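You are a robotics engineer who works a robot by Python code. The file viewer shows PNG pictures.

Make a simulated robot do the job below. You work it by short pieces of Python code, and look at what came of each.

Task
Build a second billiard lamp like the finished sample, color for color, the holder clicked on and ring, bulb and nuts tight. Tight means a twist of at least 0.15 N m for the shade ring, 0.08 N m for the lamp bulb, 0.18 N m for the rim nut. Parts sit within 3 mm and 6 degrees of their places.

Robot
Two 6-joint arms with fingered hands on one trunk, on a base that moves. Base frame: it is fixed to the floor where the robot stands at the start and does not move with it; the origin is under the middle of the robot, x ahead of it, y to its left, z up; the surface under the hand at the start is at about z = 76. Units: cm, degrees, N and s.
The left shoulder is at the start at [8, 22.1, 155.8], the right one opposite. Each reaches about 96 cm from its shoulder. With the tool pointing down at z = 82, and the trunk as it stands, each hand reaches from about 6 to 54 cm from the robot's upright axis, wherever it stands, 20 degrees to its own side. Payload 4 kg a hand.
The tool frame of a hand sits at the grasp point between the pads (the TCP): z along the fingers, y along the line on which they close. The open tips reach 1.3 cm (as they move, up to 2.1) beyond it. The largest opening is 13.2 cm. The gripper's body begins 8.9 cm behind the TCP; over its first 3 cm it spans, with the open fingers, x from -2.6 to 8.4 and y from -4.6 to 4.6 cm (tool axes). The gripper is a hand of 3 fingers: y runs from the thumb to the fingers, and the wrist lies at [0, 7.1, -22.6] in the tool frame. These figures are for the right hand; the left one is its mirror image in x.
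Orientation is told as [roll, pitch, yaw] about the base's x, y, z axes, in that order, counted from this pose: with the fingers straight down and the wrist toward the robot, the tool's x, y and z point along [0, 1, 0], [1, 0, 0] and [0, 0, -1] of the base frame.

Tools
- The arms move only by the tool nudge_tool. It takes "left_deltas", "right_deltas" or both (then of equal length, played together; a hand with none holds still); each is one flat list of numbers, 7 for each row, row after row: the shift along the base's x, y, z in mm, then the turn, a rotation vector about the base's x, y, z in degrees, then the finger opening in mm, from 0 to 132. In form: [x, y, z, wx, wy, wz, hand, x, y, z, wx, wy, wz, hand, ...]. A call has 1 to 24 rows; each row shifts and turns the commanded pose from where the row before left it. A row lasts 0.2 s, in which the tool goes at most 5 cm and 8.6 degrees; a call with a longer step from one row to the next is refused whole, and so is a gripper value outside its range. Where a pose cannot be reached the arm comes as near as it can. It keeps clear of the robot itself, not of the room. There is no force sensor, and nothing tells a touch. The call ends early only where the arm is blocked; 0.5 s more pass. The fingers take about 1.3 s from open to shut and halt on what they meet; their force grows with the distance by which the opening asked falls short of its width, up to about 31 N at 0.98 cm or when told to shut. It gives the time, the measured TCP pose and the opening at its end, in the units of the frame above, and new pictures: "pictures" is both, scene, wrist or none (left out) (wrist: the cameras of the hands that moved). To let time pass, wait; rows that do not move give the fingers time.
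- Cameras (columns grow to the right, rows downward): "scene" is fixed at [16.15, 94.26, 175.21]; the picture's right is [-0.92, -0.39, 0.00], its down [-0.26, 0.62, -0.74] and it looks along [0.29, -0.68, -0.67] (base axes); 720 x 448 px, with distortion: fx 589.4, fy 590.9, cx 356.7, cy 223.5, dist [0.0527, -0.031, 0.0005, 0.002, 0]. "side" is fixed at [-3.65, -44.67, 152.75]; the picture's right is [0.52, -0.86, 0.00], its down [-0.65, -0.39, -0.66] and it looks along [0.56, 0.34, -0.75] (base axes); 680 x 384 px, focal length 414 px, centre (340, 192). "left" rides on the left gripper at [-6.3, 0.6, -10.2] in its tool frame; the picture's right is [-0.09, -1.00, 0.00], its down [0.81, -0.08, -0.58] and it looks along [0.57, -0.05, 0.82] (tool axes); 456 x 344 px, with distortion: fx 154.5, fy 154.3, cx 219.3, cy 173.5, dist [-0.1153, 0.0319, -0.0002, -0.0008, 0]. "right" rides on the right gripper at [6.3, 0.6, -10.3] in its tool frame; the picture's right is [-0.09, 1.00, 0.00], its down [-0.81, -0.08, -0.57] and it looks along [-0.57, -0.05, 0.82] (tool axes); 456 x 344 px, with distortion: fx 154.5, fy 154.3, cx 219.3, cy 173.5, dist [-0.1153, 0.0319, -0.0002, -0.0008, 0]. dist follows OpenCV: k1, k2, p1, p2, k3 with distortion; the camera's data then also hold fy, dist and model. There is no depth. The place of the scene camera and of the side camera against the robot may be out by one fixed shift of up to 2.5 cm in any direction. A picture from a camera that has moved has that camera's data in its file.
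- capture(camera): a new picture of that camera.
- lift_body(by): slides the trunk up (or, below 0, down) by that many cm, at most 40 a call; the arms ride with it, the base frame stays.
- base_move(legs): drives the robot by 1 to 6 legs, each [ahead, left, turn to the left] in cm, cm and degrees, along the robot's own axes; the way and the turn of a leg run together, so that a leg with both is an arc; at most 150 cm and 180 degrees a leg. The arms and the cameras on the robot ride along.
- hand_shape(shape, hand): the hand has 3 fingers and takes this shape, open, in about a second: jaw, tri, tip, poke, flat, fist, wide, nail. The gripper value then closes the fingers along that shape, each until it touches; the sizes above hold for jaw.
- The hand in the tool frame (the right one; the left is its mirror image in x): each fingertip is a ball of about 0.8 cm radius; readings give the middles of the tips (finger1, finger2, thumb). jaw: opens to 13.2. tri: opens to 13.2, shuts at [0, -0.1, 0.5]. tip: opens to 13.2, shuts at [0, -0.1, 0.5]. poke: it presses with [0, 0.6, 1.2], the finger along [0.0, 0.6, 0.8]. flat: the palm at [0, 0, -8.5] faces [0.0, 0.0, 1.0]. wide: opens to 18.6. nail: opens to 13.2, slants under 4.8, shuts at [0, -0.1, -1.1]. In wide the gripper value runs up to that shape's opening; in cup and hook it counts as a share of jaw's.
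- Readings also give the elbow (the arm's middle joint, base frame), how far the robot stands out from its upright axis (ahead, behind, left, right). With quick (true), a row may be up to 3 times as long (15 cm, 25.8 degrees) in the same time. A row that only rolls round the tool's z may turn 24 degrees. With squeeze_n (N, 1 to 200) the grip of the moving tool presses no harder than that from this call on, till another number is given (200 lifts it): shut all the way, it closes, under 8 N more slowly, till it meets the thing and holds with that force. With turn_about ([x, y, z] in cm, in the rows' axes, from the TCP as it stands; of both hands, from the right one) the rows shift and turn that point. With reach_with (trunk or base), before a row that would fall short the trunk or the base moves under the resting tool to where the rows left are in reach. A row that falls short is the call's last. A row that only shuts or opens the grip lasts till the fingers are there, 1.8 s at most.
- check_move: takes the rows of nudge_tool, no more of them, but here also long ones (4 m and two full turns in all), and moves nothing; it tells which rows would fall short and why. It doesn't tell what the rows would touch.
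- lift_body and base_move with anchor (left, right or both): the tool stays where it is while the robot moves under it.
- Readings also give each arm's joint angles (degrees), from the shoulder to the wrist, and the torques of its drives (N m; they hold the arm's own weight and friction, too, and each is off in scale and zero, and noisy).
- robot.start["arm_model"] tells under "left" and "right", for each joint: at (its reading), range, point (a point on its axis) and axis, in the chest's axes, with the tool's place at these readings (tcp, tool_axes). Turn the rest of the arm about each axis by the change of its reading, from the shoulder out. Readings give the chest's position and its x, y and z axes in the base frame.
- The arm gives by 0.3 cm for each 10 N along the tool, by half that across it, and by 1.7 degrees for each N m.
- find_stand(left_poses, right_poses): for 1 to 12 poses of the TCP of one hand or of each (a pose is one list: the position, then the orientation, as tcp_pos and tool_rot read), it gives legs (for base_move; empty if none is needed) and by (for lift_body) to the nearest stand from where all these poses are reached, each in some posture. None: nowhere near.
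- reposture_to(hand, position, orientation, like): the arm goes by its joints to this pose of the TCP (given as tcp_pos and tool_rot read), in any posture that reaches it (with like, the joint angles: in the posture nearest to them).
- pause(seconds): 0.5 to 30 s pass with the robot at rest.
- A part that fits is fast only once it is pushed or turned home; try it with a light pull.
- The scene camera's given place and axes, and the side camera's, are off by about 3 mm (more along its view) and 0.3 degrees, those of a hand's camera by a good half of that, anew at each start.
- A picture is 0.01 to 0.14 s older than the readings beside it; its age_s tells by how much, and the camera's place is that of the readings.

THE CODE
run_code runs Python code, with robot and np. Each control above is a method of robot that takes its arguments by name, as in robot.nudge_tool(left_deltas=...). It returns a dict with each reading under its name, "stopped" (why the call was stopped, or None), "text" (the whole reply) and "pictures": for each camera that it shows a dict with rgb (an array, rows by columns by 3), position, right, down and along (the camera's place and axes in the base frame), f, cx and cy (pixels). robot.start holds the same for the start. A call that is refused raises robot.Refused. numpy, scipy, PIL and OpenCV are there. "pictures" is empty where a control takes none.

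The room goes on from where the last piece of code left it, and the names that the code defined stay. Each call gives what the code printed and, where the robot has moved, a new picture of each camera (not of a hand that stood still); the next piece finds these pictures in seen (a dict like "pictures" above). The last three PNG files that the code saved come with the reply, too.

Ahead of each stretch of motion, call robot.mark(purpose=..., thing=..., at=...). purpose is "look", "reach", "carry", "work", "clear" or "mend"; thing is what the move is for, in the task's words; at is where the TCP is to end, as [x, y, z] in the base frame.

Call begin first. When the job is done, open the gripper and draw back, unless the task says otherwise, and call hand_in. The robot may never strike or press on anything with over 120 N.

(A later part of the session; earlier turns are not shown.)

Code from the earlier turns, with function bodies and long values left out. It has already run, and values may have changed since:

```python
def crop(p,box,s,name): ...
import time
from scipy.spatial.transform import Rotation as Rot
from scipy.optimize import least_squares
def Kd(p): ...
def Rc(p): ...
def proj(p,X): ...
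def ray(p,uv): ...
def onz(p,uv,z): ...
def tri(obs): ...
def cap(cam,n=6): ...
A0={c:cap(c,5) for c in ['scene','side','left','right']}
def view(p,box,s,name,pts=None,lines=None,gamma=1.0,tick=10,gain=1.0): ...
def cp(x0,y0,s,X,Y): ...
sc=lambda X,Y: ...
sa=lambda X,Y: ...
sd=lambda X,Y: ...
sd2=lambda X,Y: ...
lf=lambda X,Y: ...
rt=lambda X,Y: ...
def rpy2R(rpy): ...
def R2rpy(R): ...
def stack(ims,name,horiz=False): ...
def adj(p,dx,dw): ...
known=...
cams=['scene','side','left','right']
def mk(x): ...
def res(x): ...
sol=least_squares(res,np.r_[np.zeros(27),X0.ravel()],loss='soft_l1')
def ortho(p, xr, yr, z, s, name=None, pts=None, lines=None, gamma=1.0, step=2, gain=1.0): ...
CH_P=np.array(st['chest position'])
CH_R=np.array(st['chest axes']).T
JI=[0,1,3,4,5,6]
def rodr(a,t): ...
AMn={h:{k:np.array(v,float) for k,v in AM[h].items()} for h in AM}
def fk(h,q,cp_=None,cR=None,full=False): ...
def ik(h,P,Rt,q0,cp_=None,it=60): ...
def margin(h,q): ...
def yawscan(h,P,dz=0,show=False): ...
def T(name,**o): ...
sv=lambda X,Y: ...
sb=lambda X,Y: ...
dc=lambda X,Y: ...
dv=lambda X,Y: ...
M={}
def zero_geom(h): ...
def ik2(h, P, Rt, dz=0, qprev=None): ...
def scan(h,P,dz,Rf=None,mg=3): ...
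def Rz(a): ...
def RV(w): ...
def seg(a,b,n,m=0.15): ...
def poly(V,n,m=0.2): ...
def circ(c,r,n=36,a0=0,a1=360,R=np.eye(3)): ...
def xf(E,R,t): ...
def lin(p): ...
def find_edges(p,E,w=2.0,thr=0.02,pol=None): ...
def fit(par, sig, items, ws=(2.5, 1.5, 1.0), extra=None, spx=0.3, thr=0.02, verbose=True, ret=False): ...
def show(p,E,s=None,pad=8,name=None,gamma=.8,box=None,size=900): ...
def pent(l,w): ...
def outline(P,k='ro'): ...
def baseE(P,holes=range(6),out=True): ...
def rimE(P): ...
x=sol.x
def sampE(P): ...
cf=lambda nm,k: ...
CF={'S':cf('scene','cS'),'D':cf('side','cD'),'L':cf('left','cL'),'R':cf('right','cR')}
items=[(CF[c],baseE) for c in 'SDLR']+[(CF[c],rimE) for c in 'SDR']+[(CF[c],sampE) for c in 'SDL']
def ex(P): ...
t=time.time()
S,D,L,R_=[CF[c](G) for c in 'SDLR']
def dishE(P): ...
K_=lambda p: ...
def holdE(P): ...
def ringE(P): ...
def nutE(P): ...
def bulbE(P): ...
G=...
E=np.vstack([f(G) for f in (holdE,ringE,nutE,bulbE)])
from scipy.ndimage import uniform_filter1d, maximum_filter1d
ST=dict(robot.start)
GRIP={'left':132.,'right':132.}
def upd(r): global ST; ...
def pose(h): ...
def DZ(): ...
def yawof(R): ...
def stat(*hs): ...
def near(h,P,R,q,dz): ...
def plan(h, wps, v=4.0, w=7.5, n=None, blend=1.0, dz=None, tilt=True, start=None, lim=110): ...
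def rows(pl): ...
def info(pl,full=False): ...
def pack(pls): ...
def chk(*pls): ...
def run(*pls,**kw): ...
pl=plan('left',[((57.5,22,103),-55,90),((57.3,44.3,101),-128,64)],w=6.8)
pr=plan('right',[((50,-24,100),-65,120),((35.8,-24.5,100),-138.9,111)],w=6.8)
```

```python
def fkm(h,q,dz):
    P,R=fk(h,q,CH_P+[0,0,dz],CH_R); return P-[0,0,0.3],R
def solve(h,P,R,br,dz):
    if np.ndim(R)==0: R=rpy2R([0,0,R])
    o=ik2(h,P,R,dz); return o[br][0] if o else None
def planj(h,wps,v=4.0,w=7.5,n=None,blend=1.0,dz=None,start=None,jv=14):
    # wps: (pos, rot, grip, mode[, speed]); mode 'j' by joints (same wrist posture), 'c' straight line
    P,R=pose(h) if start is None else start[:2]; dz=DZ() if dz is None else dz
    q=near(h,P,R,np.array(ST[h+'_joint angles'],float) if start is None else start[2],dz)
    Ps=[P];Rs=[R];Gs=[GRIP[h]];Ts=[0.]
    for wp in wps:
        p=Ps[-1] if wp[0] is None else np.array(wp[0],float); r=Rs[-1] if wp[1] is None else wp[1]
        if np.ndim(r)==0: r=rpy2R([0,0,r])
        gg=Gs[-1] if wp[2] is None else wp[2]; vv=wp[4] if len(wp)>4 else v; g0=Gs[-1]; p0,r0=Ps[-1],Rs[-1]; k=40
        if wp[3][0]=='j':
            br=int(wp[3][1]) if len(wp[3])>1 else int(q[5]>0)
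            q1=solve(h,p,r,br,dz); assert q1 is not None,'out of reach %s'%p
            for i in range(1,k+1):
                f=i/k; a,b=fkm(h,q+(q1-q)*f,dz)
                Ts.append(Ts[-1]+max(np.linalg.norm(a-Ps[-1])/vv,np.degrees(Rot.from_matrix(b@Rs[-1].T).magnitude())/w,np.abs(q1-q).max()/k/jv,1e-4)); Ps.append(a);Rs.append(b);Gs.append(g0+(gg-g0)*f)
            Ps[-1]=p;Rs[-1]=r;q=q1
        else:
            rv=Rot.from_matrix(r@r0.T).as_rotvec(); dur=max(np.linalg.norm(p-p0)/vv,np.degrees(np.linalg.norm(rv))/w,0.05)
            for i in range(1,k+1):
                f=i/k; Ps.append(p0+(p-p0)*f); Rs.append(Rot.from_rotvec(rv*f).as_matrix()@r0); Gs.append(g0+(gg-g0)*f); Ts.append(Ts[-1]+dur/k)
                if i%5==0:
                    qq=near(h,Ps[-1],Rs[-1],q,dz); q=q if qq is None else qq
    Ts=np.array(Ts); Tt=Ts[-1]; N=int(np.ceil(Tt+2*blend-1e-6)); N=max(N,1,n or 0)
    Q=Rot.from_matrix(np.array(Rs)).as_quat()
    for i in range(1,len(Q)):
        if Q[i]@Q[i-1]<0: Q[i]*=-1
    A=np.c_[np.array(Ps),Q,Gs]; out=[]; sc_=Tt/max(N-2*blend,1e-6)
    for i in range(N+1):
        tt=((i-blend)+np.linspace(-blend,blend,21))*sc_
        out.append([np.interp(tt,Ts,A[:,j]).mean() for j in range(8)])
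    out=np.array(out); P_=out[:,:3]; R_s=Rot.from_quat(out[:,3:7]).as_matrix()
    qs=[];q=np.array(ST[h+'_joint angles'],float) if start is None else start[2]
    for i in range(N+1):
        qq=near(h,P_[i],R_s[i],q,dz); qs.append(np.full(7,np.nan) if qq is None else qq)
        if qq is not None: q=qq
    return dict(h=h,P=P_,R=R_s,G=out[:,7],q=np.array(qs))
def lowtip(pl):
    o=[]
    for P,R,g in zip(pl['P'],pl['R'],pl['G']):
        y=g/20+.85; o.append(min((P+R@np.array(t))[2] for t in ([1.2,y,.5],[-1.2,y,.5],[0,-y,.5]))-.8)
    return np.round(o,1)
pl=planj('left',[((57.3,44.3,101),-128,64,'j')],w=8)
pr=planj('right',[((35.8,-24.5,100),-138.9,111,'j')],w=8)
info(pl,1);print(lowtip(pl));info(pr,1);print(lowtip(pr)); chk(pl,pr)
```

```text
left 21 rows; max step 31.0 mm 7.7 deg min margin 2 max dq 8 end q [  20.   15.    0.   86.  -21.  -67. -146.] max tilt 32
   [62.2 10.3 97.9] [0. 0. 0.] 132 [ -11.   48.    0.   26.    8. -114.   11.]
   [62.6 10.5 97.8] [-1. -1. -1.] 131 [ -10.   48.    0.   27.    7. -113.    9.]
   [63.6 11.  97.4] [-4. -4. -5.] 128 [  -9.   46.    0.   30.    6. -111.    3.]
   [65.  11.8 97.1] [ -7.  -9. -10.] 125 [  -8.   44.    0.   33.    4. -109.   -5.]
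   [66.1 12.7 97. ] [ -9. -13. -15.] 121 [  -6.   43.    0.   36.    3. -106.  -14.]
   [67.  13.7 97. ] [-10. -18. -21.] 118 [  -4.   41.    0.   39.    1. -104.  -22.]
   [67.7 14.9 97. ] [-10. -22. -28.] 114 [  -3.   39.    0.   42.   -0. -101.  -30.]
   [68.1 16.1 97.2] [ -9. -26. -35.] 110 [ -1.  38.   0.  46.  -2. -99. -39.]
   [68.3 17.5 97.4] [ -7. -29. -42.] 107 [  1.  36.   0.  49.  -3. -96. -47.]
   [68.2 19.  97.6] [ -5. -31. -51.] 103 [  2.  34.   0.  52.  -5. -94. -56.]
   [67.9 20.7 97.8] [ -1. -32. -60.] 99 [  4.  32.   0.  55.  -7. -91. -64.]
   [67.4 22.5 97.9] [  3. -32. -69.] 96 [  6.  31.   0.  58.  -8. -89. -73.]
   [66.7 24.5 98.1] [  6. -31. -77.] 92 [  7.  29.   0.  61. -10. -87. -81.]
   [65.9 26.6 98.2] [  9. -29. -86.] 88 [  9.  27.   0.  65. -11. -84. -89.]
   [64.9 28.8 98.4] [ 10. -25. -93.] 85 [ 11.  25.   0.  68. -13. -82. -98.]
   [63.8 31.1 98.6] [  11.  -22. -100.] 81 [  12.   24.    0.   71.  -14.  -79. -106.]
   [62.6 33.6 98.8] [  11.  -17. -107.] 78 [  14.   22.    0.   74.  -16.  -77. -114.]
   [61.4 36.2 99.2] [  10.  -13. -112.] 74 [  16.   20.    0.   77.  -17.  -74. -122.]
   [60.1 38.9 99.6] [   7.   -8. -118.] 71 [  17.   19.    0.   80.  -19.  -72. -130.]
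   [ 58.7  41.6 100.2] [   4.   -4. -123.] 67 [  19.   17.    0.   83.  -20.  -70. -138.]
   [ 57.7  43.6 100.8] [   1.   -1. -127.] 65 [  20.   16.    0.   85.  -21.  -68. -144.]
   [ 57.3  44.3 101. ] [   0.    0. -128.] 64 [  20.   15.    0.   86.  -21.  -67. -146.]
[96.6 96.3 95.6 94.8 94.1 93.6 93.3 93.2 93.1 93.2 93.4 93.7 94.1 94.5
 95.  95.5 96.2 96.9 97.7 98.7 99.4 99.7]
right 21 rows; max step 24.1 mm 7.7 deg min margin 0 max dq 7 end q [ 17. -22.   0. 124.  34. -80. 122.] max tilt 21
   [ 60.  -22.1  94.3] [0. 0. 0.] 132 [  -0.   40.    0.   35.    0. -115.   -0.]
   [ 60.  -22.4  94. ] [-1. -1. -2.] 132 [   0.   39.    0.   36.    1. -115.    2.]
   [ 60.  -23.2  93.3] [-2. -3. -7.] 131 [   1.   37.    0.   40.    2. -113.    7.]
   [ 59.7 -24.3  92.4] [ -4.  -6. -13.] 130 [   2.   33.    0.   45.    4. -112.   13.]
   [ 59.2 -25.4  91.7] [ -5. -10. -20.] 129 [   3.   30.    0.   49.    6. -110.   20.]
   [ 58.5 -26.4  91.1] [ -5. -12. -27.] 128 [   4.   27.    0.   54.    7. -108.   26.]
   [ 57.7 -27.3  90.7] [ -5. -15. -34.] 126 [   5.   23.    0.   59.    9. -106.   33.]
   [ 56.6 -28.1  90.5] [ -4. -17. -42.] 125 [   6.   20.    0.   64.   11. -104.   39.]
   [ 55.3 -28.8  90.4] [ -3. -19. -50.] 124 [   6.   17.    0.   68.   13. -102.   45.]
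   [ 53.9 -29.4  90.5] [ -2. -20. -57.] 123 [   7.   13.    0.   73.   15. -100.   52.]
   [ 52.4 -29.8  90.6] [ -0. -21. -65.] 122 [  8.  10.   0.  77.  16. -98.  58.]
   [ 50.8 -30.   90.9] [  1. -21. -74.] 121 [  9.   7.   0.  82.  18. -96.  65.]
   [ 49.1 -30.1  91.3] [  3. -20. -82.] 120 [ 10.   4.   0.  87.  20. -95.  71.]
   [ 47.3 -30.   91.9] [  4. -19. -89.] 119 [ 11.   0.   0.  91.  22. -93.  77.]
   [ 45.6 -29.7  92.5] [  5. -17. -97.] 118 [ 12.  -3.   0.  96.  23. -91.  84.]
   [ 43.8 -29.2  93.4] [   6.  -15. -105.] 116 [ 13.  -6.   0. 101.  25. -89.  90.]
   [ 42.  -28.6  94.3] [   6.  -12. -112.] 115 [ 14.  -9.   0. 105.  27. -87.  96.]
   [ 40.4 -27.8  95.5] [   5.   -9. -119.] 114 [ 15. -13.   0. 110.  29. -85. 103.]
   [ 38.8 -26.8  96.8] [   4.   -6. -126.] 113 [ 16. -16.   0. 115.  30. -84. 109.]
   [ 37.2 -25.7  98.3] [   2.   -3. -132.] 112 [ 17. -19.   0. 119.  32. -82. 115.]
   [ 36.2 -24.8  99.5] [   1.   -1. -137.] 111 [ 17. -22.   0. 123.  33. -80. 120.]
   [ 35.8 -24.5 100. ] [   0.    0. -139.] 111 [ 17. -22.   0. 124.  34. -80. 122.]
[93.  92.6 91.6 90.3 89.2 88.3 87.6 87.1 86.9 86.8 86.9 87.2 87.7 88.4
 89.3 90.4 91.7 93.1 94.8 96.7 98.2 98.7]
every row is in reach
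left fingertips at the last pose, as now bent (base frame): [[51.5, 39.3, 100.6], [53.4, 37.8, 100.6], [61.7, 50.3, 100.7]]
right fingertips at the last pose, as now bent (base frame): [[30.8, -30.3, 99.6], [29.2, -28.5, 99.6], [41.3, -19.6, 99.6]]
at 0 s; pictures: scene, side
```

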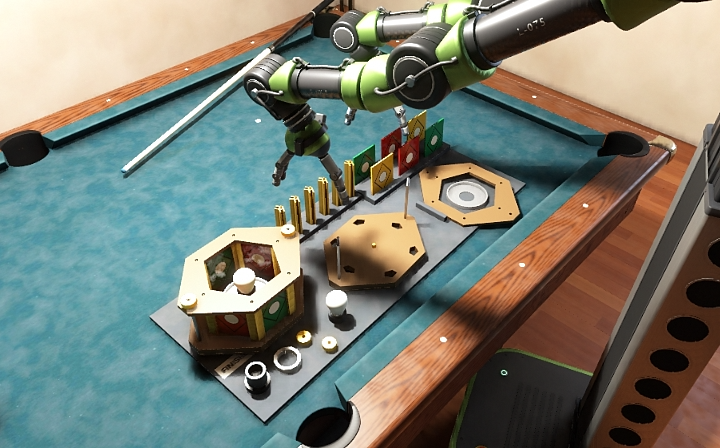

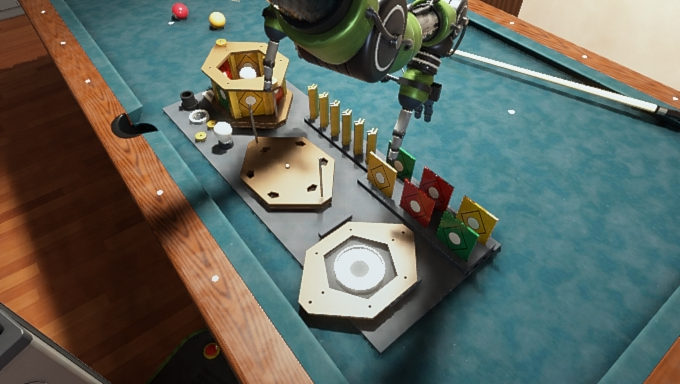

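```python
def armto(h,q,p,dz):
    q=q.copy()
    for i in range(30):
        a,R,pts,axs=fk(h,q,CH_P+[0,0,dz],CH_R,True); e=p+[0,0,.3]-a
        if np.linalg.norm(e)<1e-3: break
        J=np.cross(axs[:3],a-pts[:3]).T; dq=J.T@np.linalg.solve(J@J.T+.5*np.eye(3),e); q[[0,1,3]]+=np.degrees(dq*min(1,.2/np.abs(dq).max()))
    return q
def path(h,wps,v=4.0,w=7.8,n=None,blend=1.0,dz=None,start=None,jv=14):
    # wps: (pos, rot|yaw, grip, mode[, speed[, bump]]); 'c' straight; 'h' straight line with the wrist going by its joints; 'h0'/'h1' picks the posture
    P,R=pose(h) if start is None else start[:2]; dz=DZ() if dz is None else dz
    qst=np.array(ST[h+'_joint angles'],float) if start is None else start[2]
    q=near(h,P,R,qst,dz); q=qst if q is None else q
    Ps=[P];Rs=[R];Gs=[GRIP[h] if start is None or len(start)<4 else start[3]];Ts=[0.]
    for wp in wps:
        p=Ps[-1] if wp[0] is None else np.array(wp[0],float); r=Rs[-1] if wp[1] is None else wp[1]
        if np.ndim(r)==0: r=rpy2R([0,0,r])
        gg=Gs[-1] if wp[2] is None else wp[2]; vv=wp[4] if len(wp)>4 and wp[4] else v; bump=np.array(wp[5],float) if len(wp)>5 else np.zeros(3)
        g0=Gs[-1]; p0,r0=Ps[-1],Rs[-1]; k=40; md=wp[3] if len(wp)>3 else 'c'
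        if md[0]=='h':
            br=int(md[1]) if len(md)>1 else int(q[5]>0)
            q1=solve(h,p,r,br,dz); assert q1 is not None,'out of reach %s'%p
            qa=q
            for i in range(1,k+1):
                f=i/k; pp=p0+(p-p0)*f+bump*4*f*(1-f); qq=armto(h,q+(q1-q)*f,pp,dz); a,b=fkm(h,qq,dz)
                Ts.append(Ts[-1]+max(np.linalg.norm(pp-Ps[-1])/vv,np.degrees(Rot.from_matrix(b@Rs[-1].T).magnitude())/w,np.abs(qq-qa).max()/jv,1e-4)); Ps.append(pp);Rs.append(b);Gs.append(g0+(gg-g0)*f); qa=qq
            Ps[-1]=p;Rs[-1]=r;q=q1
        else:
            rv=Rot.from_matrix(r@r0.T).as_rotvec(); dur=max(np.linalg.norm(p-p0)/vv,np.degrees(np.linalg.norm(rv))/w,0.05)
            for i in range(1,k+1):
                f=i/k; Ps.append(p0+(p-p0)*f+bump*4*f*(1-f)); Rs.append(Rot.from_rotvec(rv*f).as_matrix()@r0); Gs.append(g0+(gg-g0)*f); Ts.append(Ts[-1]+dur/k)
                if i%5==0:
                    qq=near(h,Ps[-1],Rs[-1],q,dz); q=q if qq is None else qq
    Ts=np.array(Ts); Tt=Ts[-1]; N=int(np.ceil(Tt+2*blend-1e-6)); N=max(N,1,n or 0)
    Q=Rot.from_matrix(np.array(Rs)).as_quat()
    for i in range(1,len(Q)):
        if Q[i]@Q[i-1]<0: Q[i]*=-1
    A=np.c_[np.array(Ps),Q,Gs]; out=[]; sc_=Tt/max(N-2*blend,1e-6)
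    for i in range(N+1):
        tt=((i-blend)+np.linspace(-blend,blend,21))*sc_
        out.append([np.interp(tt,Ts,A[:,j]).mean() for j in range(8)])
    out=np.array(out); P_=out[:,:3]; R_s=Rot.from_quat(out[:,3:7]).as_matrix()
    qs=[];q=qst
    for i in range(N+1):
        qq=near(h,P_[i],R_s[i],q,dz); qs.append(np.full(7,np.nan) if qq is None else qq)
        if qq is not None: q=qq
    return dict(h=h,P=P_,R=R_s,G=out[:,7],q=np.array(qs),dz=dz)
def endof(pl): return (pl['P'][-1],pl['R'][-1],pl['q'][-1],pl['G'][-1])
# obstacles: upright capsules/prisms as (name, polygon or circle, top z)
def dpoly(X,V):
    V=np.array(V)[:,:2]; a=V; b=np.roll(V,-1,0); d=X[:,None,:2]-a; e=b-a; t=np.clip((d*e).sum(2)/(e*e).sum(1),0,1)
    ds=np.linalg.norm(d-t[...,None]*e,axis=2).min(1); cr=e[:,0]*d[...,1]-e[:,1]*d[...,0]; ins=(cr>0).all(1)|(cr<0).all(1)
    return np.where(ins,-ds,ds)
def sdf(X,o):
    d=dpoly(X,o[1]) if o[0]=='p' else np.linalg.norm(X[:,:2]-np.array(o[1])[:2],axis=1)-o[3]
    dz=X[:,2]-o[2]; return np.where((d>0)&(dz>0),np.hypot(d,dz),np.maximum(d,dz))
def bpt(r,a,z=0): return G['bc']+Rz(G['bth']+a)@[r,0,z]
OB={'sample':('p',outline(G)@Rz(G['sth']).T+G['sc'],89.9),'snutA':('c',(64.3,17.7),91.4,1.5),'snutB':('c',(72.3,41.6),91.4,1.5),
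'base':('p',outline(G)@Rz(G['bth']).T+G['bc'],79.0),'rodL':('c',bpt(12.7,0),91.5,.35),'rodR':('c',bpt(12.7,180),91.5,.35),
'rim':('p',outline(G)@Rz(G['rth']).T+G['rc'],79.3),'bulb':('c',G['uc'],83.4,2.2),'holder':('c',G['hc'],81,2.0),'ring':('c',G['gc'],77.9,2.7),'nut1':('c',G['n1'],78,1.5),'nut2':('c',G['n2'],78,1.5),
'tray':('c',(50,0),76.8,200),'rail':('p',[(45,60),(-5,-63),(-15,-59),(32,65)],80.5)}
POST0=[np.array([70.84,9.42])+(np.array([63.39,-12.39])-[70.84,9.42])*i/5 for i in range(6)]
for i,p in enumerate(POST0): OB['post%d'%(i+1)]=('c',p,88.6,1.3)
for k in ['Y1','R1','G1','G2','R2','Y2']:
    a,b=M[k+'L'][:2],M[k+'R'][:2]; nn=np.array([.946,-.324])*.4; OB[k]=('p',[a-nn,a+nn,b+nn,b-nn],86.8)
def spheres(h,P,R,g,q,dz,held=None):
    y=g/20+.85; m=-1 if h=='left' else 1; s=[]
    for x,sg in ((1.2,1),(-1.2,1),(0,-1)):
        tip=np.array([x,sg*y,.5]); b=np.array([x,sg*3.0,-8.9]); kn=(tip*.6+b*.4)+[0,sg*1.0,0]
        for f in np.linspace(0,1,5): s.append(np.r_[tip+(kn-tip)*f,.8+.45*f])
        for f in np.linspace(.25,1,4): s.append(np.r_[kn+(b-kn)*f,1.3])
    s+=[[0,0,-12.8,4.7],[m*6.6,.6,-11,2.3],[m*6.6,.6,-13,2.3],[0,3.5,-18.3,4.8],[0,7.1,-22.6,6.5]]
    nm=['finger']*27+['palm','cam','cam','flange','wrist']
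    if held is not None: s+=list(held); nm+=['held']*len(held)
    s=np.array(s,float); s[:,:3]=s[:,:3]@R.T+P
    if not np.isnan(q).any():
        pts=fk(h,q,CH_P+[0,0,dz],CH_R,True)[2]
        s=np.vstack([s]+[np.r_[pts[2]+(pts[4]-pts[2])*f,6.5] for f in (0,.25,.5,.75)]); nm+=['arm']*4
    return s,nm
def clear(pl,skip=(),held=None,other=None,lim=2.5):
    best={}
    for i in range(len(pl['P'])):
        s,nm=spheres(pl['h'],pl['P'][i],pl['R'][i],pl['G'][i],pl['q'][i],pl['dz'],held)
        for k,o in OB.items():
            if k in skip: continue
            d=sdf(s[:,:3],o)-s[:,3]; j=d.argmin()
            if d[j]<best.get(k,(lim,))[0]: best[k]=(round(float(d[j]),1),nm[j],i)
        oh='left' if pl['h']=='right' else 'right'
        if other is None: s2,n2=spheres(oh,*pose(oh),GRIP[oh],np.array(ST[oh+'_joint angles']),DZ())
        else: j=min(i,len(other['P'])-1); s2,n2=spheres(oh,other['P'][j],other['R'][j],other['G'][j],other['q'][j],other['dz'])
        d=np.linalg.norm(s[:,None,:3]-s2[None,:,:3],axis=2)-s[:,None,3]-s2[None,:,3]; a,b=np.unravel_index(d.argmin(),d.shape)
        if d[a,b]<best.get('other',(8,))[0]: best['other']=(round(float(d[a,b]),1),nm[a]+'/'+n2[b],i)
    print('  clear',pl['h'],best)
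pl=path('left',[((57.3,44.3,101),-128,64,'h',None,(0,0,1.5))])
pr=path('right',[((35.8,-24.5,100),-138.9,111,'h')])
info(pl);clear(pl,other=pr);info(pr);clear(pr,other=pl); print(lowtip(pl),lowtip(pr))
p2=path('left',[((57.75,44.5,79.3),None,None)],dz=-12,start=(np.array([57.3,44.3,89]),)+endof(pl)[1:]); info(p2); clear(p2,lim=4)
p2=path('right',[((35.8,-24.5,78.1),None,None)],dz=-12,start=(np.array([35.8,-24.5,88]),)+endof(pr)[1:]); info(p2); clear(p2,lim=4)
```

```text
left 27 rows; max step 23.7 mm 7.6 deg min margin -8 max dq 12 end q [  20.   15.    0.   86.  -21.  -67. -146.] max tilt 41
  clear left {}
right 26 rows; max step 15.2 mm 7.6 deg min margin -7 max dq 15 end q [ 17. -22.   0. 124.  34. -80. 122.] max tilt 29
  clear right {}
[96.6 96.6 96.7 97.  97.6 98.2 97.8 97.2 96.6 96.  95.5 95.  94.8 95.1
 95.5 96.  96.5 97.  97.5 98.  98.4 98.8 99.1 99.4 99.6 99.7 99.7 99.7] [93.  92.9 92.6 92.6 93.2 93.2 92.4 91.7 91.2 91.  91.2 91.4 91.8 92.2
 92.7 93.3 93.8 94.4 95.  95.6 96.2 96.8 97.3 97.8 98.3 98.6 98.7]
left 5 rows; max step 32.4 mm 0.0 deg min margin 26 max dq 6 end q [  20.   17.    0.   67.  -25.  -52. -138.] max tilt 0
  clear left {'sample': (2.2, 'palm', 5), 'holder': (1.2, 'finger', 4), 'ring': (0.1, 'finger', 5), 'tray': (1.2, 'finger', 5)}
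right 5 rows; max step 33.0 mm 0.0 deg min margin 25 max dq 6 end q [ 17. -22.   0. 107.  37. -66. 112.] max tilt 0
  clear right {'rim': (-2.5, 'finger', 5), 'tray': (-0.0, 'finger', 5)}
at 0 s; pictures: none, as the robot has not moved
```

```python
info(pl,1); info(pr,1)
```

```text
left 27 rows; max step 23.7 mm 7.6 deg min margin -8 max dq 12 end q [  20.   15.    0.   86.  -21.  -67. -146.] max tilt 41
   [62.2 10.3 97.9] [0. 0. 0.] 132 [ -11.   48.    0.   26.    8. -114.   11.]
   [62.1 10.9 98. ] [-1.  1. -1.] 131 [ -10.   49.    0.   24.    7. -114.    9.]
   [61.9 12.4 98.4] [-4.  3. -5.] 128 [  -8.   51.    0.   21.    6. -114.    2.]
   [61.5 14.7 99. ] [-10.   4. -10.] 123 [  -5.   50.    0.   23.    4. -117.   -8.]
   [61.2 17.  99.4] [-15.   2. -15.] 119 [  -1.   48.    0.   28.    2. -120.  -19.]
   [61.  18.5 99.7] [-18.  -1. -19.] 116 [   1.   43.    0.   37.    1. -122.  -26.]
   [60.9 19.  99.8] [-17.  -6. -20.] 115 [   1.   37.    0.   49.   -0. -123.  -29.]
   [60.9 19.1 99.8] [-14. -12. -21.] 114 [   1.   31.    0.   60.   -0. -122.  -29.]
   [60.9 19.2 99.9] [-12. -18. -22.] 114 [   2.   27.    0.   69.   -0. -119.  -30.]
   [60.9 19.3 99.9] [ -9. -24. -23.] 114 [   2.   22.    0.   76.   -1. -116.  -30.]
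   [60.9 19.5 99.9] [ -6. -29. -25.] 114 [   2.   18.    0.   81.   -1. -111.  -31.]
   [60.8 19.6 99.9] [ -3. -35. -27.] 113 [   2.   14.    0.   86.   -1. -106.  -32.]
   [ 60.7  20.4 100.1] [  1. -39. -32.] 112 [   3.   11.    0.   89.   -1. -101.  -35.]
   [ 60.5  22.2 100.3] [  6. -40. -41.] 108 [  6.  10.   0.  91.  -3. -98. -44.]
   [ 60.2  24.2 100.6] [ 10. -40. -51.] 104 [  8.   9.   0.  92.  -4. -95. -53.]
   [ 59.9  26.2 100.8] [ 14. -38. -60.] 100 [ 11.   9.   0.  93.  -6. -92. -62.]
   [ 59.6  28.1 101. ] [ 18. -35. -68.] 96 [ 13.   9.   0.  93.  -8. -89. -71.]
   [ 59.4  30.  101.1] [ 20. -32. -76.] 93 [ 15.   9.   0.  93.  -9. -87. -80.]
   [ 59.1  31.7 101.2] [ 21. -28. -83.] 89 [ 16.  10.   0.  93. -11. -85. -88.]
   [ 58.9  33.5 101.3] [ 21. -24. -89.] 86 [ 17.  10.   0.  93. -12. -82. -96.]
   [ 58.6  35.1 101.3] [ 20. -19. -95.] 82 [  18.   11.    0.   92.  -14.  -80. -104.]
   [ 58.4  36.7 101.3] [  18.  -15. -101.] 79 [  19.   12.    0.   91.  -15.  -78. -111.]
   [ 58.2  38.3 101.3] [  16.  -11. -106.] 76 [  20.   13.    0.   91.  -16.  -76. -118.]
   [ 57.9  39.8 101.3] [  13.   -8. -112.] 73 [  20.   13.    0.   90.  -18.  -73. -126.]
   [ 57.7  41.4 101.2] [   9.   -5. -117.] 70 [  20.   14.    0.   89.  -19.  -71. -133.]
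   [ 57.5  42.8 101.1] [   5.   -2. -122.] 67 [  20.   15.    0.   87.  -20.  -69. -139.]
   [ 57.4  43.9 101. ] [   1.   -0. -127.] 65 [  20.   15.    0.   86.  -21.  -68. -144.]
   [ 57.3  44.3 101. ] [   0.    0. -128.] 64 [  20.   15.    0.   86.  -21.  -67. -146.]
right 26 rows; max step 15.2 mm 7.6 deg min margin -7 max dq 15 end q [ 17. -22.   0. 124.  34. -80. 122.] max tilt 29
   [ 60.  -22.1  94.3] [0. 0. 0.] 132 [  -0.   40.    0.   35.    0. -115.   -0.]
   [ 59.8 -22.1  94.4] [-0.  2. -1.] 132 [  -0.   41.    0.   32.    0. -115.    1.]
   [ 58.9 -22.2  94.6] [-3.  5. -5.] 131 [  -0.   45.    0.   25.    2. -115.    6.]
   [ 57.9 -22.3  94.8] [-5.  6. -9.] 130 [  -0.   43.    0.   29.    3. -118.   11.]
   [ 57.5 -22.3  94.9] [ -5.   2. -11.] 130 [  -0.   35.    0.   44.    4. -122.   14.]
   [ 57.4 -22.3  95. ] [ -4.  -4. -11.] 130 [  -0.   29.    0.   57.    4. -121.   14.]
   [ 57.2 -22.3  95. ] [ -3. -10. -12.] 130 [  -0.   23.    0.   66.    4. -119.   15.]
   [ 57.1 -22.4  95. ] [ -2. -16. -13.] 129 [  -0.   18.    0.   74.    4. -115.   15.]
   [ 56.7 -22.4  95.1] [ -0. -22. -15.] 129 [  -0.   14.    0.   80.    5. -112.   17.]
   [ 55.6 -22.5  95.4] [  1. -25. -21.] 128 [  -1.    9.    0.   86.    6. -109.   23.]
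   [ 54.1 -22.7  95.7] [  3. -27. -29.] 127 [  -1.    6.    0.   91.    8. -107.   30.]
   [ 52.6 -22.8  96.1] [  5. -28. -37.] 126 [  -1.    2.    0.   95.   11. -104.   37.]
   [ 51.2 -23.   96.4] [  7. -29. -46.] 124 [  -1.   -0.    0.   99.   13. -102.   45.]
   [ 49.7 -23.1  96.7] [  9. -28. -54.] 123 [  -0.   -3.    0.  102.   15. -100.   52.]
   [ 48.4 -23.2  97.1] [ 11. -27. -62.] 122 [ -0.  -5.   0. 105.  16. -98.  59.]
   [ 47.  -23.4  97.4] [ 13. -25. -70.] 121 [  1.  -7.   0. 107.  18. -96.  65.]
   [ 45.7 -23.5  97.7] [ 13. -22. -78.] 120 [  1.  -9.   0. 110.  20. -94.  72.]
   [ 44.4 -23.6  98. ] [ 14. -20. -85.] 118 [  2. -11.   0. 112.  22. -92.  78.]
   [ 43.2 -23.8  98.3] [ 14. -17. -92.] 117 [  3. -12.   0. 114.  24. -91.  85.]
   [ 42.  -23.9  98.5] [ 13. -14. -99.] 116 [  5. -14.   0. 116.  25. -89.  90.]
   [ 40.9 -24.   98.8] [  12.  -11. -106.] 115 [  6. -15.   0. 117.  27. -87.  96.]
   [ 39.8 -24.1  99.1] [  10.   -9. -112.] 114 [  8. -17.   0. 119.  28. -86. 102.]
   [ 38.8 -24.2  99.3] [   8.   -6. -119.] 114 [ 10. -18.   0. 120.  30. -84. 107.]
   [ 37.7 -24.3  99.5] [   6.   -4. -126.] 113 [ 12. -20.   0. 122.  31. -83. 112.]
   [ 36.8 -24.4  99.8] [   3.   -2. -132.] 112 [ 15. -21.   0. 123.  33. -81. 117.]
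   [ 36.  -24.5  99.9] [   1.   -0. -137.] 111 [ 17. -22.   0. 124.  34. -80. 121.]
   [ 35.8 -24.5 100. ] [   0.    0. -139.] 111 [ 17. -22.   0. 124.  34. -80. 122.]
at 0 s; pictures: none, as the robot has not moved
```

```python
def jopt(h,q0,q1,p0,p1,bump,dz,wt=0.12):
    fs=np.linspace(0,1,17)[1:-1]; B=lambda f:np.array([np.sin(k*np.pi*f) for k in (1,2,3)]); rg=AMn[h]['range'][JI]
    def qf(c,f): q=q0+(q1-q0)*f; q[JI]+=B(f)@c.reshape(3,6); return q
    def rs(c):
        r=[]
        for f in fs:
            q=qf(c,f); a,R=fkm(h,q,dz); e=a-(p0+(p1-p0)*f+bump*4*f*(1-f)); mg=min(6,1+40*min(f,1-f))
            r+=[e[0]*.35,e[1]*.35,e[2]*(2 if e[2]<0 else .6),np.degrees(R[0,2])*wt,np.degrees(R[1,2])*wt]+list(2*np.maximum(0,np.maximum(rg[:,0]+mg-q[JI],q[JI]-rg[:,1]+mg)))
        return np.r_[r,(c.reshape(3,6)*np.array([1,3,6])[:,None]*np.array([.2,.2,.2,.1,.1,.1])).ravel()]
    c=least_squares(rs,np.zeros(18),max_nfev=20,x_scale=5.).x
    return lambda f:qf(c,f)
import inspect
def path(h,wps,v=4.0,w=7.8,n=None,blend=1.0,dz=None,start=None,jv=14):
    P,R=pose(h) if start is None else start[:2]; dz=DZ() if dz is None else dz
    qst=np.array(ST[h+'_joint angles'],float) if start is None else start[2]
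    q=near(h,P,R,qst,dz); q=qst if q is None else q
    Ps=[P];Rs=[R];Gs=[GRIP[h] if start is None or len(start)<4 else start[3]];Ts=[0.]
    for wp in wps:
        p=Ps[-1] if wp[0] is None else np.array(wp[0],float); r=Rs[-1] if wp[1] is None else wp[1]
        if np.ndim(r)==0: r=rpy2R([0,0,r])
        gg=Gs[-1] if len(wp)<3 or wp[2] is None else wp[2]; vv=wp[4] if len(wp)>4 and wp[4] else v; bump=np.array(wp[5],float) if len(wp)>5 else np.zeros(3)
        g0=Gs[-1]; p0,r0=Ps[-1],Rs[-1]; k=40; md=wp[3] if len(wp)>3 else 'c'
        if md[0]=='h':
            br=int(md[1]) if len(md)>1 else int(q[5]>0)
            q1=solve(h,p,r,br,dz); assert q1 is not None,'out of reach %s'%p
            qf=jopt(h,q,q1,p0,p,bump,dz); qa=q
            for i in range(1,k+1):
                f=i/k; qq=qf(f); pp,b=fkm(h,qq,dz)
                Ts.append(Ts[-1]+max(np.linalg.norm(pp-Ps[-1])/vv,np.degrees(Rot.from_matrix(b@Rs[-1].T).magnitude())/w,np.abs(qq-qa).max()/jv,1e-4)); Ps.append(pp);Rs.append(b);Gs.append(g0+(gg-g0)*f); qa=qq
            Ps[-1]=p;Rs[-1]=r;q=q1
        else:
            rv=Rot.from_matrix(r@r0.T).as_rotvec(); dur=max(np.linalg.norm(p-p0)/vv,np.degrees(np.linalg.norm(rv))/w,0.05)
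            for i in range(1,k+1):
                f=i/k; Ps.append(p0+(p-p0)*f+bump*4*f*(1-f)); Rs.append(Rot.from_rotvec(rv*f).as_matrix()@r0); Gs.append(g0+(gg-g0)*f); Ts.append(Ts[-1]+dur/k)
                if i%5==0:
                    qq=near(h,Ps[-1],Rs[-1],q,dz); q=q if qq is None else qq
    Ts=np.array(Ts); Tt=Ts[-1]; N=int(np.ceil(Tt+2*blend-1e-6)); N=max(N,1,n or 0)
    Q=Rot.from_matrix(np.array(Rs)).as_quat()
    for i in range(1,len(Q)):
        if Q[i]@Q[i-1]<0: Q[i]*=-1
    A=np.c_[np.array(Ps),Q,Gs]; out=[]; sc_=Tt/max(N-2*blend,1e-6)
    for i in range(N+1):
        tt=((i-blend)+np.linspace(-blend,blend,21))*sc_
        out.append([np.interp(tt,Ts,A[:,j]).mean() for j in range(8)])
    out=np.array(out); P_=out[:,:3]; R_s=Rot.from_quat(out[:,3:7]).as_matrix()
    qs=[];q=qst
    for i in range(N+1):
        qq=near(h,P_[i],R_s[i],q,dz); qs.append(np.full(7,np.nan) if qq is None else qq)
        if qq is not None: q=qq
    return dict(h=h,P=P_,R=R_s,G=out[:,7],q=np.array(qs),dz=dz)
t=time.time()
pl=path('left',[((57.3,44.3,101),-128,64,'h',None,(0,0,1))])
pr=path('right',[((35.8,-24.5,100),-138.9,111,'h')]); print(time.time()-t)
info(pl,1);clear(pl,other=pr);info(pr,1);clear(pr,other=pl); print(lowtip(pl),lowtip(pr))
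```

```text
5.607089042663574
left 20 rows; max step 30.4 mm 7.4 deg min margin 2 max dq 11 end q [  20.   15.    0.   86.  -21.  -67. -146.] max tilt 9
   [62.2 10.3 97.9] [0. 0. 0.] 132 [ -11.   48.    0.   26.    8. -114.   11.]
   [62.5 10.6 97.9] [-0. -1. -2.] 131 [ -11.   48.    0.   27.    6. -113.    9.]
   [63.5 11.3 97.9] [-1. -3. -7.] 130 [ -10.   47.    0.   28.    3. -112.    4.]
   [64.8 12.3 98.1] [ -1.  -6. -13.] 127 [ -10.   46.    0.   31.   -2. -111.   -4.]
   [65.7 13.5 98.3] [ -0.  -8. -21.] 125 [  -9.   45.    0.   33.   -6. -110.  -12.]
   [66.4 14.8 98.6] [  1.  -9. -28.] 122 [  -9.   44.    0.   36.  -11. -109.  -20.]
   [66.6 16.2 98.9] [  1.  -9. -35.] 119 [  -8.   43.    0.   39.  -16. -109.  -28.]
   [66.5 17.9 99.2] [  2.  -8. -43.] 116 [  -7.   42.    0.   42.  -21. -109.  -37.]
   [65.8 19.9 99.5] [  1.  -6. -50.] 113 [  -6.   40.    0.   45.  -25. -109.  -46.]
   [64.6 22.2 99.8] [  0.  -3. -56.] 109 [  -4.   38.    0.   49.  -30. -109.  -56.]
   [ 63.   24.7 100.1] [ -2.  -1. -63.] 104 [  -3.   35.    0.   54.  -34. -109.  -67.]
   [ 61.5  27.3 100.4] [ -4.  -1. -70.] 99 [  -1.   32.    0.   59.  -37. -107.  -77.]
   [ 60.5  29.8 100.6] [ -6.  -1. -77.] 94 [   2.   29.    0.   64.  -38. -104.  -87.]
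   [ 60.   32.1 100.7] [ -6.  -2. -84.] 89 [  4.  27.   0.  68. -38. -99. -96.]
   [ 59.7  34.2 100.9] [ -5.  -3. -92.] 85 [   7.   25.    0.   72.  -37.  -94. -104.]
   [ 59.6  36.2 101. ] [ -4.  -4. -99.] 81 [   9.   23.    0.   75.  -35.  -89. -112.]
   [ 59.3  38.2 101. ] [  -2.   -3. -106.] 77 [  12.   21.    0.   78.  -33.  -83. -120.]
   [ 58.9  40.2 101. ] [  -1.   -3. -114.] 73 [  14.   20.    0.   81.  -30.  -78. -128.]
   [ 58.2  42.2 101. ] [  -0.   -2. -121.] 69 [  17.   18.    0.   83.  -26.  -73. -137.]
   [ 57.5  43.7 101. ] [  -0.   -1. -126.] 65 [  20.   16.    0.   85.  -23.  -69. -144.]
   [ 57.3  44.3 101. ] [   0.    0. -128.] 64 [  20.   15.    0.   86.  -21.  -67. -146.]
  clear left {}
right 21 rows; max step 31.5 mm 7.5 deg min margin 0 max dq 8 end q [ 17. -22.   0. 124.  34. -80. 122.] max tilt 10
   [ 60.  -22.1  94.3] [0. 0. 0.] 132 [  -0.   40.    0.   35.    0. -115.   -0.]
   [ 60.3 -22.1  94.3] [-0. -1. -2.] 132 [   0.   40.    0.   36.    1. -115.    2.]
   [ 60.8 -22.2  94.3] [-0. -3. -7.] 131 [   1.   38.    0.   39.    4. -114.    7.]
   [ 61.5 -22.3  94.3] [ -0.  -6. -14.] 131 [   1.   37.    0.   42.    8. -112.   13.]
   [ 62.  -22.4  94.4] [  0.  -8. -21.] 130 [   2.   35.    0.   46.   11. -111.   20.]
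   [ 62.1 -22.5  94.6] [  1.  -9. -29.] 130 [   3.   33.    0.   50.   15. -110.   27.]
   [ 62.  -22.7  94.8] [  2.  -9. -36.] 129 [   3.   31.    0.   54.   19. -109.   34.]
   [ 61.4 -22.7  95.1] [  3.  -9. -44.] 128 [   4.   28.    0.   58.   22. -108.   41.]
   [ 60.4 -22.8  95.4] [  4.  -8. -51.] 127 [   5.   26.    0.   62.   26. -108.   48.]
   [ 58.8 -22.8  95.8] [  4.  -6. -58.] 126 [   6.   23.    0.   67.   30. -108.   56.]
   [ 56.6 -22.8  96.1] [  2.  -4. -65.] 125 [   7.   19.    0.   73.   33. -108.   64.]
   [ 53.8 -22.9  96.4] [  0.  -2. -72.] 124 [   8.   15.    0.   79.   36. -109.   71.]
   [ 50.7 -23.   96.8] [ -2.  -0. -79.] 123 [  10.   11.    0.   85.   39. -109.   79.]
   [ 47.8 -23.1  97.2] [ -3.   0. -87.] 121 [  11.    6.    0.   92.   40. -108.   86.]
   [ 45.7 -23.3  97.6] [ -3.  -0. -94.] 120 [  12.    2.    0.   98.   41. -105.   92.]
   [ 44.1 -23.5  98.1] [  -3.   -0. -102.] 118 [  13.   -2.    0.  103.   40. -101.   97.]
   [ 42.9 -23.7  98.5] [  -2.   -0. -109.] 117 [ 14.  -6.   0. 107.  40. -97. 102.]
   [ 41.7 -24.   98.8] [  -1.   -0. -116.] 115 [ 15.  -9.   0. 111.  39. -93. 107.]
   [ 40.1 -24.2  99.2] [  -0.   -0. -124.] 114 [ 16. -13.   0. 116.  38. -88. 112.]
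   [ 38.1 -24.4  99.6] [   0.   -0. -131.] 113 [ 17. -18.   0. 120.  36. -84. 117.]
   [ 36.4 -24.5  99.9] [   0.    0. -137.] 111 [ 17. -21.   0. 123.  34. -81. 120.]
   [ 35.8 -24.5 100. ] [   0.    0. -139.] 111 [ 17. -22.   0. 124.  34. -80. 122.]
  clear right {}
[96.6 96.5 96.2 96.  96.  96.2 96.5 97.  97.5 98.1 98.6 99.  99.2 99.2
 99.3 99.4 99.5 99.5 99.6 99.7 99.7] [93.  92.9 92.6 92.3 92.1 92.1 92.3 92.7 93.2 93.7 94.3 94.9 95.5 95.9
 96.3 96.7 97.1 97.5 97.9 98.3 98.6 98.7]
at 0 s; pictures: none, as the robot has not moved
```

```python
PICS=[]
def snap(cams_,tag,n=5):
    out=[]
    for c in cams_:
        p=cap(c,n if c in('left','right') else 2); p['cam']=c; p['tag']=tag; p['st']=dict(ST); PICS.append(p); out.append(p)
    print('pics',[(len(PICS)-len(out)+i,p['cam']) for i,p in enumerate(out)]); return out
for c in cams: A0[c].update(cam=c,tag='start',st=dict(robot.start)); PICS.append(A0[c])
robot.mark(purpose='reach',thing='holder (left hand) and reflector dish (right hand)',at=[57.75,44.5,80.1])
ok=run(pl,pr); stat()
if ok:
    snap(['left','right'],'high')
    upd(robot.lift_body(by=-12)); stat()
    snap(['left','right','scene','side'],'pre holder')
```

```text
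left at [ 57.02  44.48 101.2 ] [-0.5, 0.0, -127.8] err [-0.28  0.18  0.2 ] [0.3 0.4 0.2] w 6.42
  right at [ 35.63 -24.42  99.97] [-0.4, -0.2, -139.0] err [-0.17  0.08 -0.03] [ 0.2  0.4 -0.1] w 11.13
left tcp [57.02, 44.48, 101.2] rot [-0.5, 0.0, -127.8] w 6.42 jaw tips [[-1.24, 4.02, 0.59], [1.2, 4.0, 0.58], [0.04, -4.14, 0.36]] 
    q [20.5, 15.0, 0.0, 86.7, -21.6, -67.8, -146.5] tq [-0.13, 14.22, 1.56, 9.14, -0.27, 0.3, 0.0]
right tcp [35.63, -24.42, 99.97] rot [-0.4, -0.2, -139.0] w 11.13 jaw tips [[1.21, 6.45, 0.48], [-1.17, 6.4, 0.47], [0.11, -6.38, 0.42]] 
    q [17.7, -22.6, 0.0, 123.8, 34.0, -79.8, 121.7] tq [1.29, 0.68, -0.19, 10.08, 0.7, 0.05, -0.04]
clock 5.5 dz -0.1 base [-0.05, 0.17, 0.0]
pics [(4, 'left'), (5, 'right')]
left tcp [56.98, 44.53, 89.25] rot [-0.5, 0.1, -127.8] w 6.42 jaw tips [[-1.24, 4.02, 0.59], [1.2, 4.0, 0.58], [0.04, -4.14, 0.36]] 
    q [20.5, 15.0, 0.0, 86.8, -21.6, -67.8, -146.5] tq [-0.44, 14.54, 1.87, 8.18, -0.28, 0.49, 0.05]
right tcp [35.71, -24.38, 88.21] rot [-0.4, -0.2, -139.0] w 11.13 jaw tips [[1.21, 6.45, 0.48], [-1.17, 6.4, 0.47], [0.11, -6.38, 0.42]] 
    q [17.6, -22.6, 0.0, 123.9, 34.0, -79.9, 121.8] tq [1.05, 1.17, -0.22, 9.82, 0.76, 0.27, -0.06]
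clock 7.5 dz -12.0 base [-0.05, 0.17, 0.0]
pics [(6, 'left'), (7, 'right'), (8, 'scene'), (9, 'side')]
at 7 s; pictures: scene, right, left, side
```

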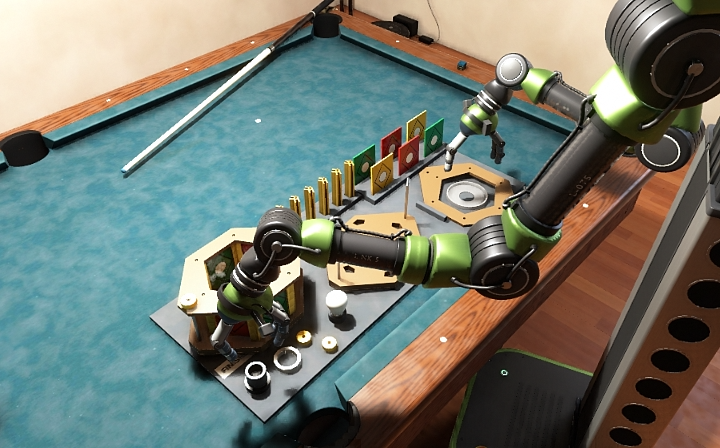

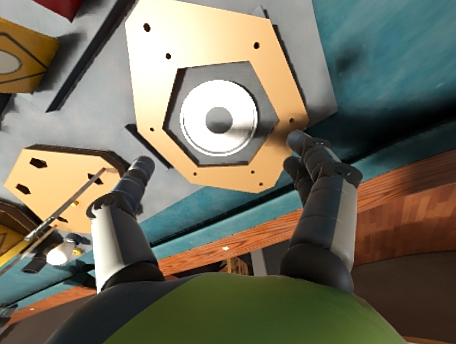

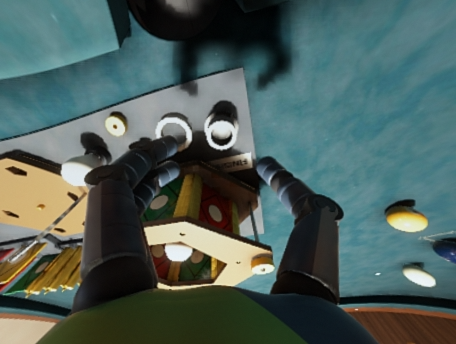

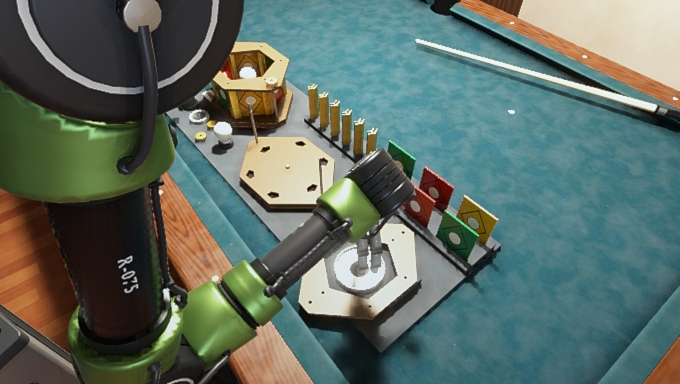

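```python
def hadj(p,he,e=None):
    q=dict(p); R=Rc(p); pos=np.array(p['position'])+he[:3]@R; R=RV(he[3:]).T@R
    if e is not None: pos=pos+e[:3]; R=R@RV(e[3:]).T
    q['position']=pos; q['right'],q['down'],q['along']=R; return q
for h,k in (('left','cL'),('right','cR')):
    R=Rc(A0[h]); G['he_'+h]=np.r_[R@G[k][:3],R@G[k][3:]]
def cam(i,P=None):
    P=G if P is None else P; p=PICS[i]; lin(p); c=p['cam']
    if c=='scene': return adj(p,P['cS'][:3],P['cS'][3:])
    if c=='side': return adj(p,P['cD'][:3],P['cD'][3:])
    return hadj(p,P['he_'+c],P.get('e%d'%i))
allE=lambda P:np.vstack([f(P) for f in (baseE,rimE,sampE,dishE,holdE,ringE,nutE,bulbE)])
show(cam(6),allE(G),box=(0,50,300,300),name='a.png',size=1200)
show(cam(7),allE(G),box=(0,0,330,260),name='b.png',size=1200)
show(cam(4),allE(G),box=(0,50,300,300),name='c.png',size=1200);
```

```text
at 7 s; pictures: a.png, b.png, c.png
```

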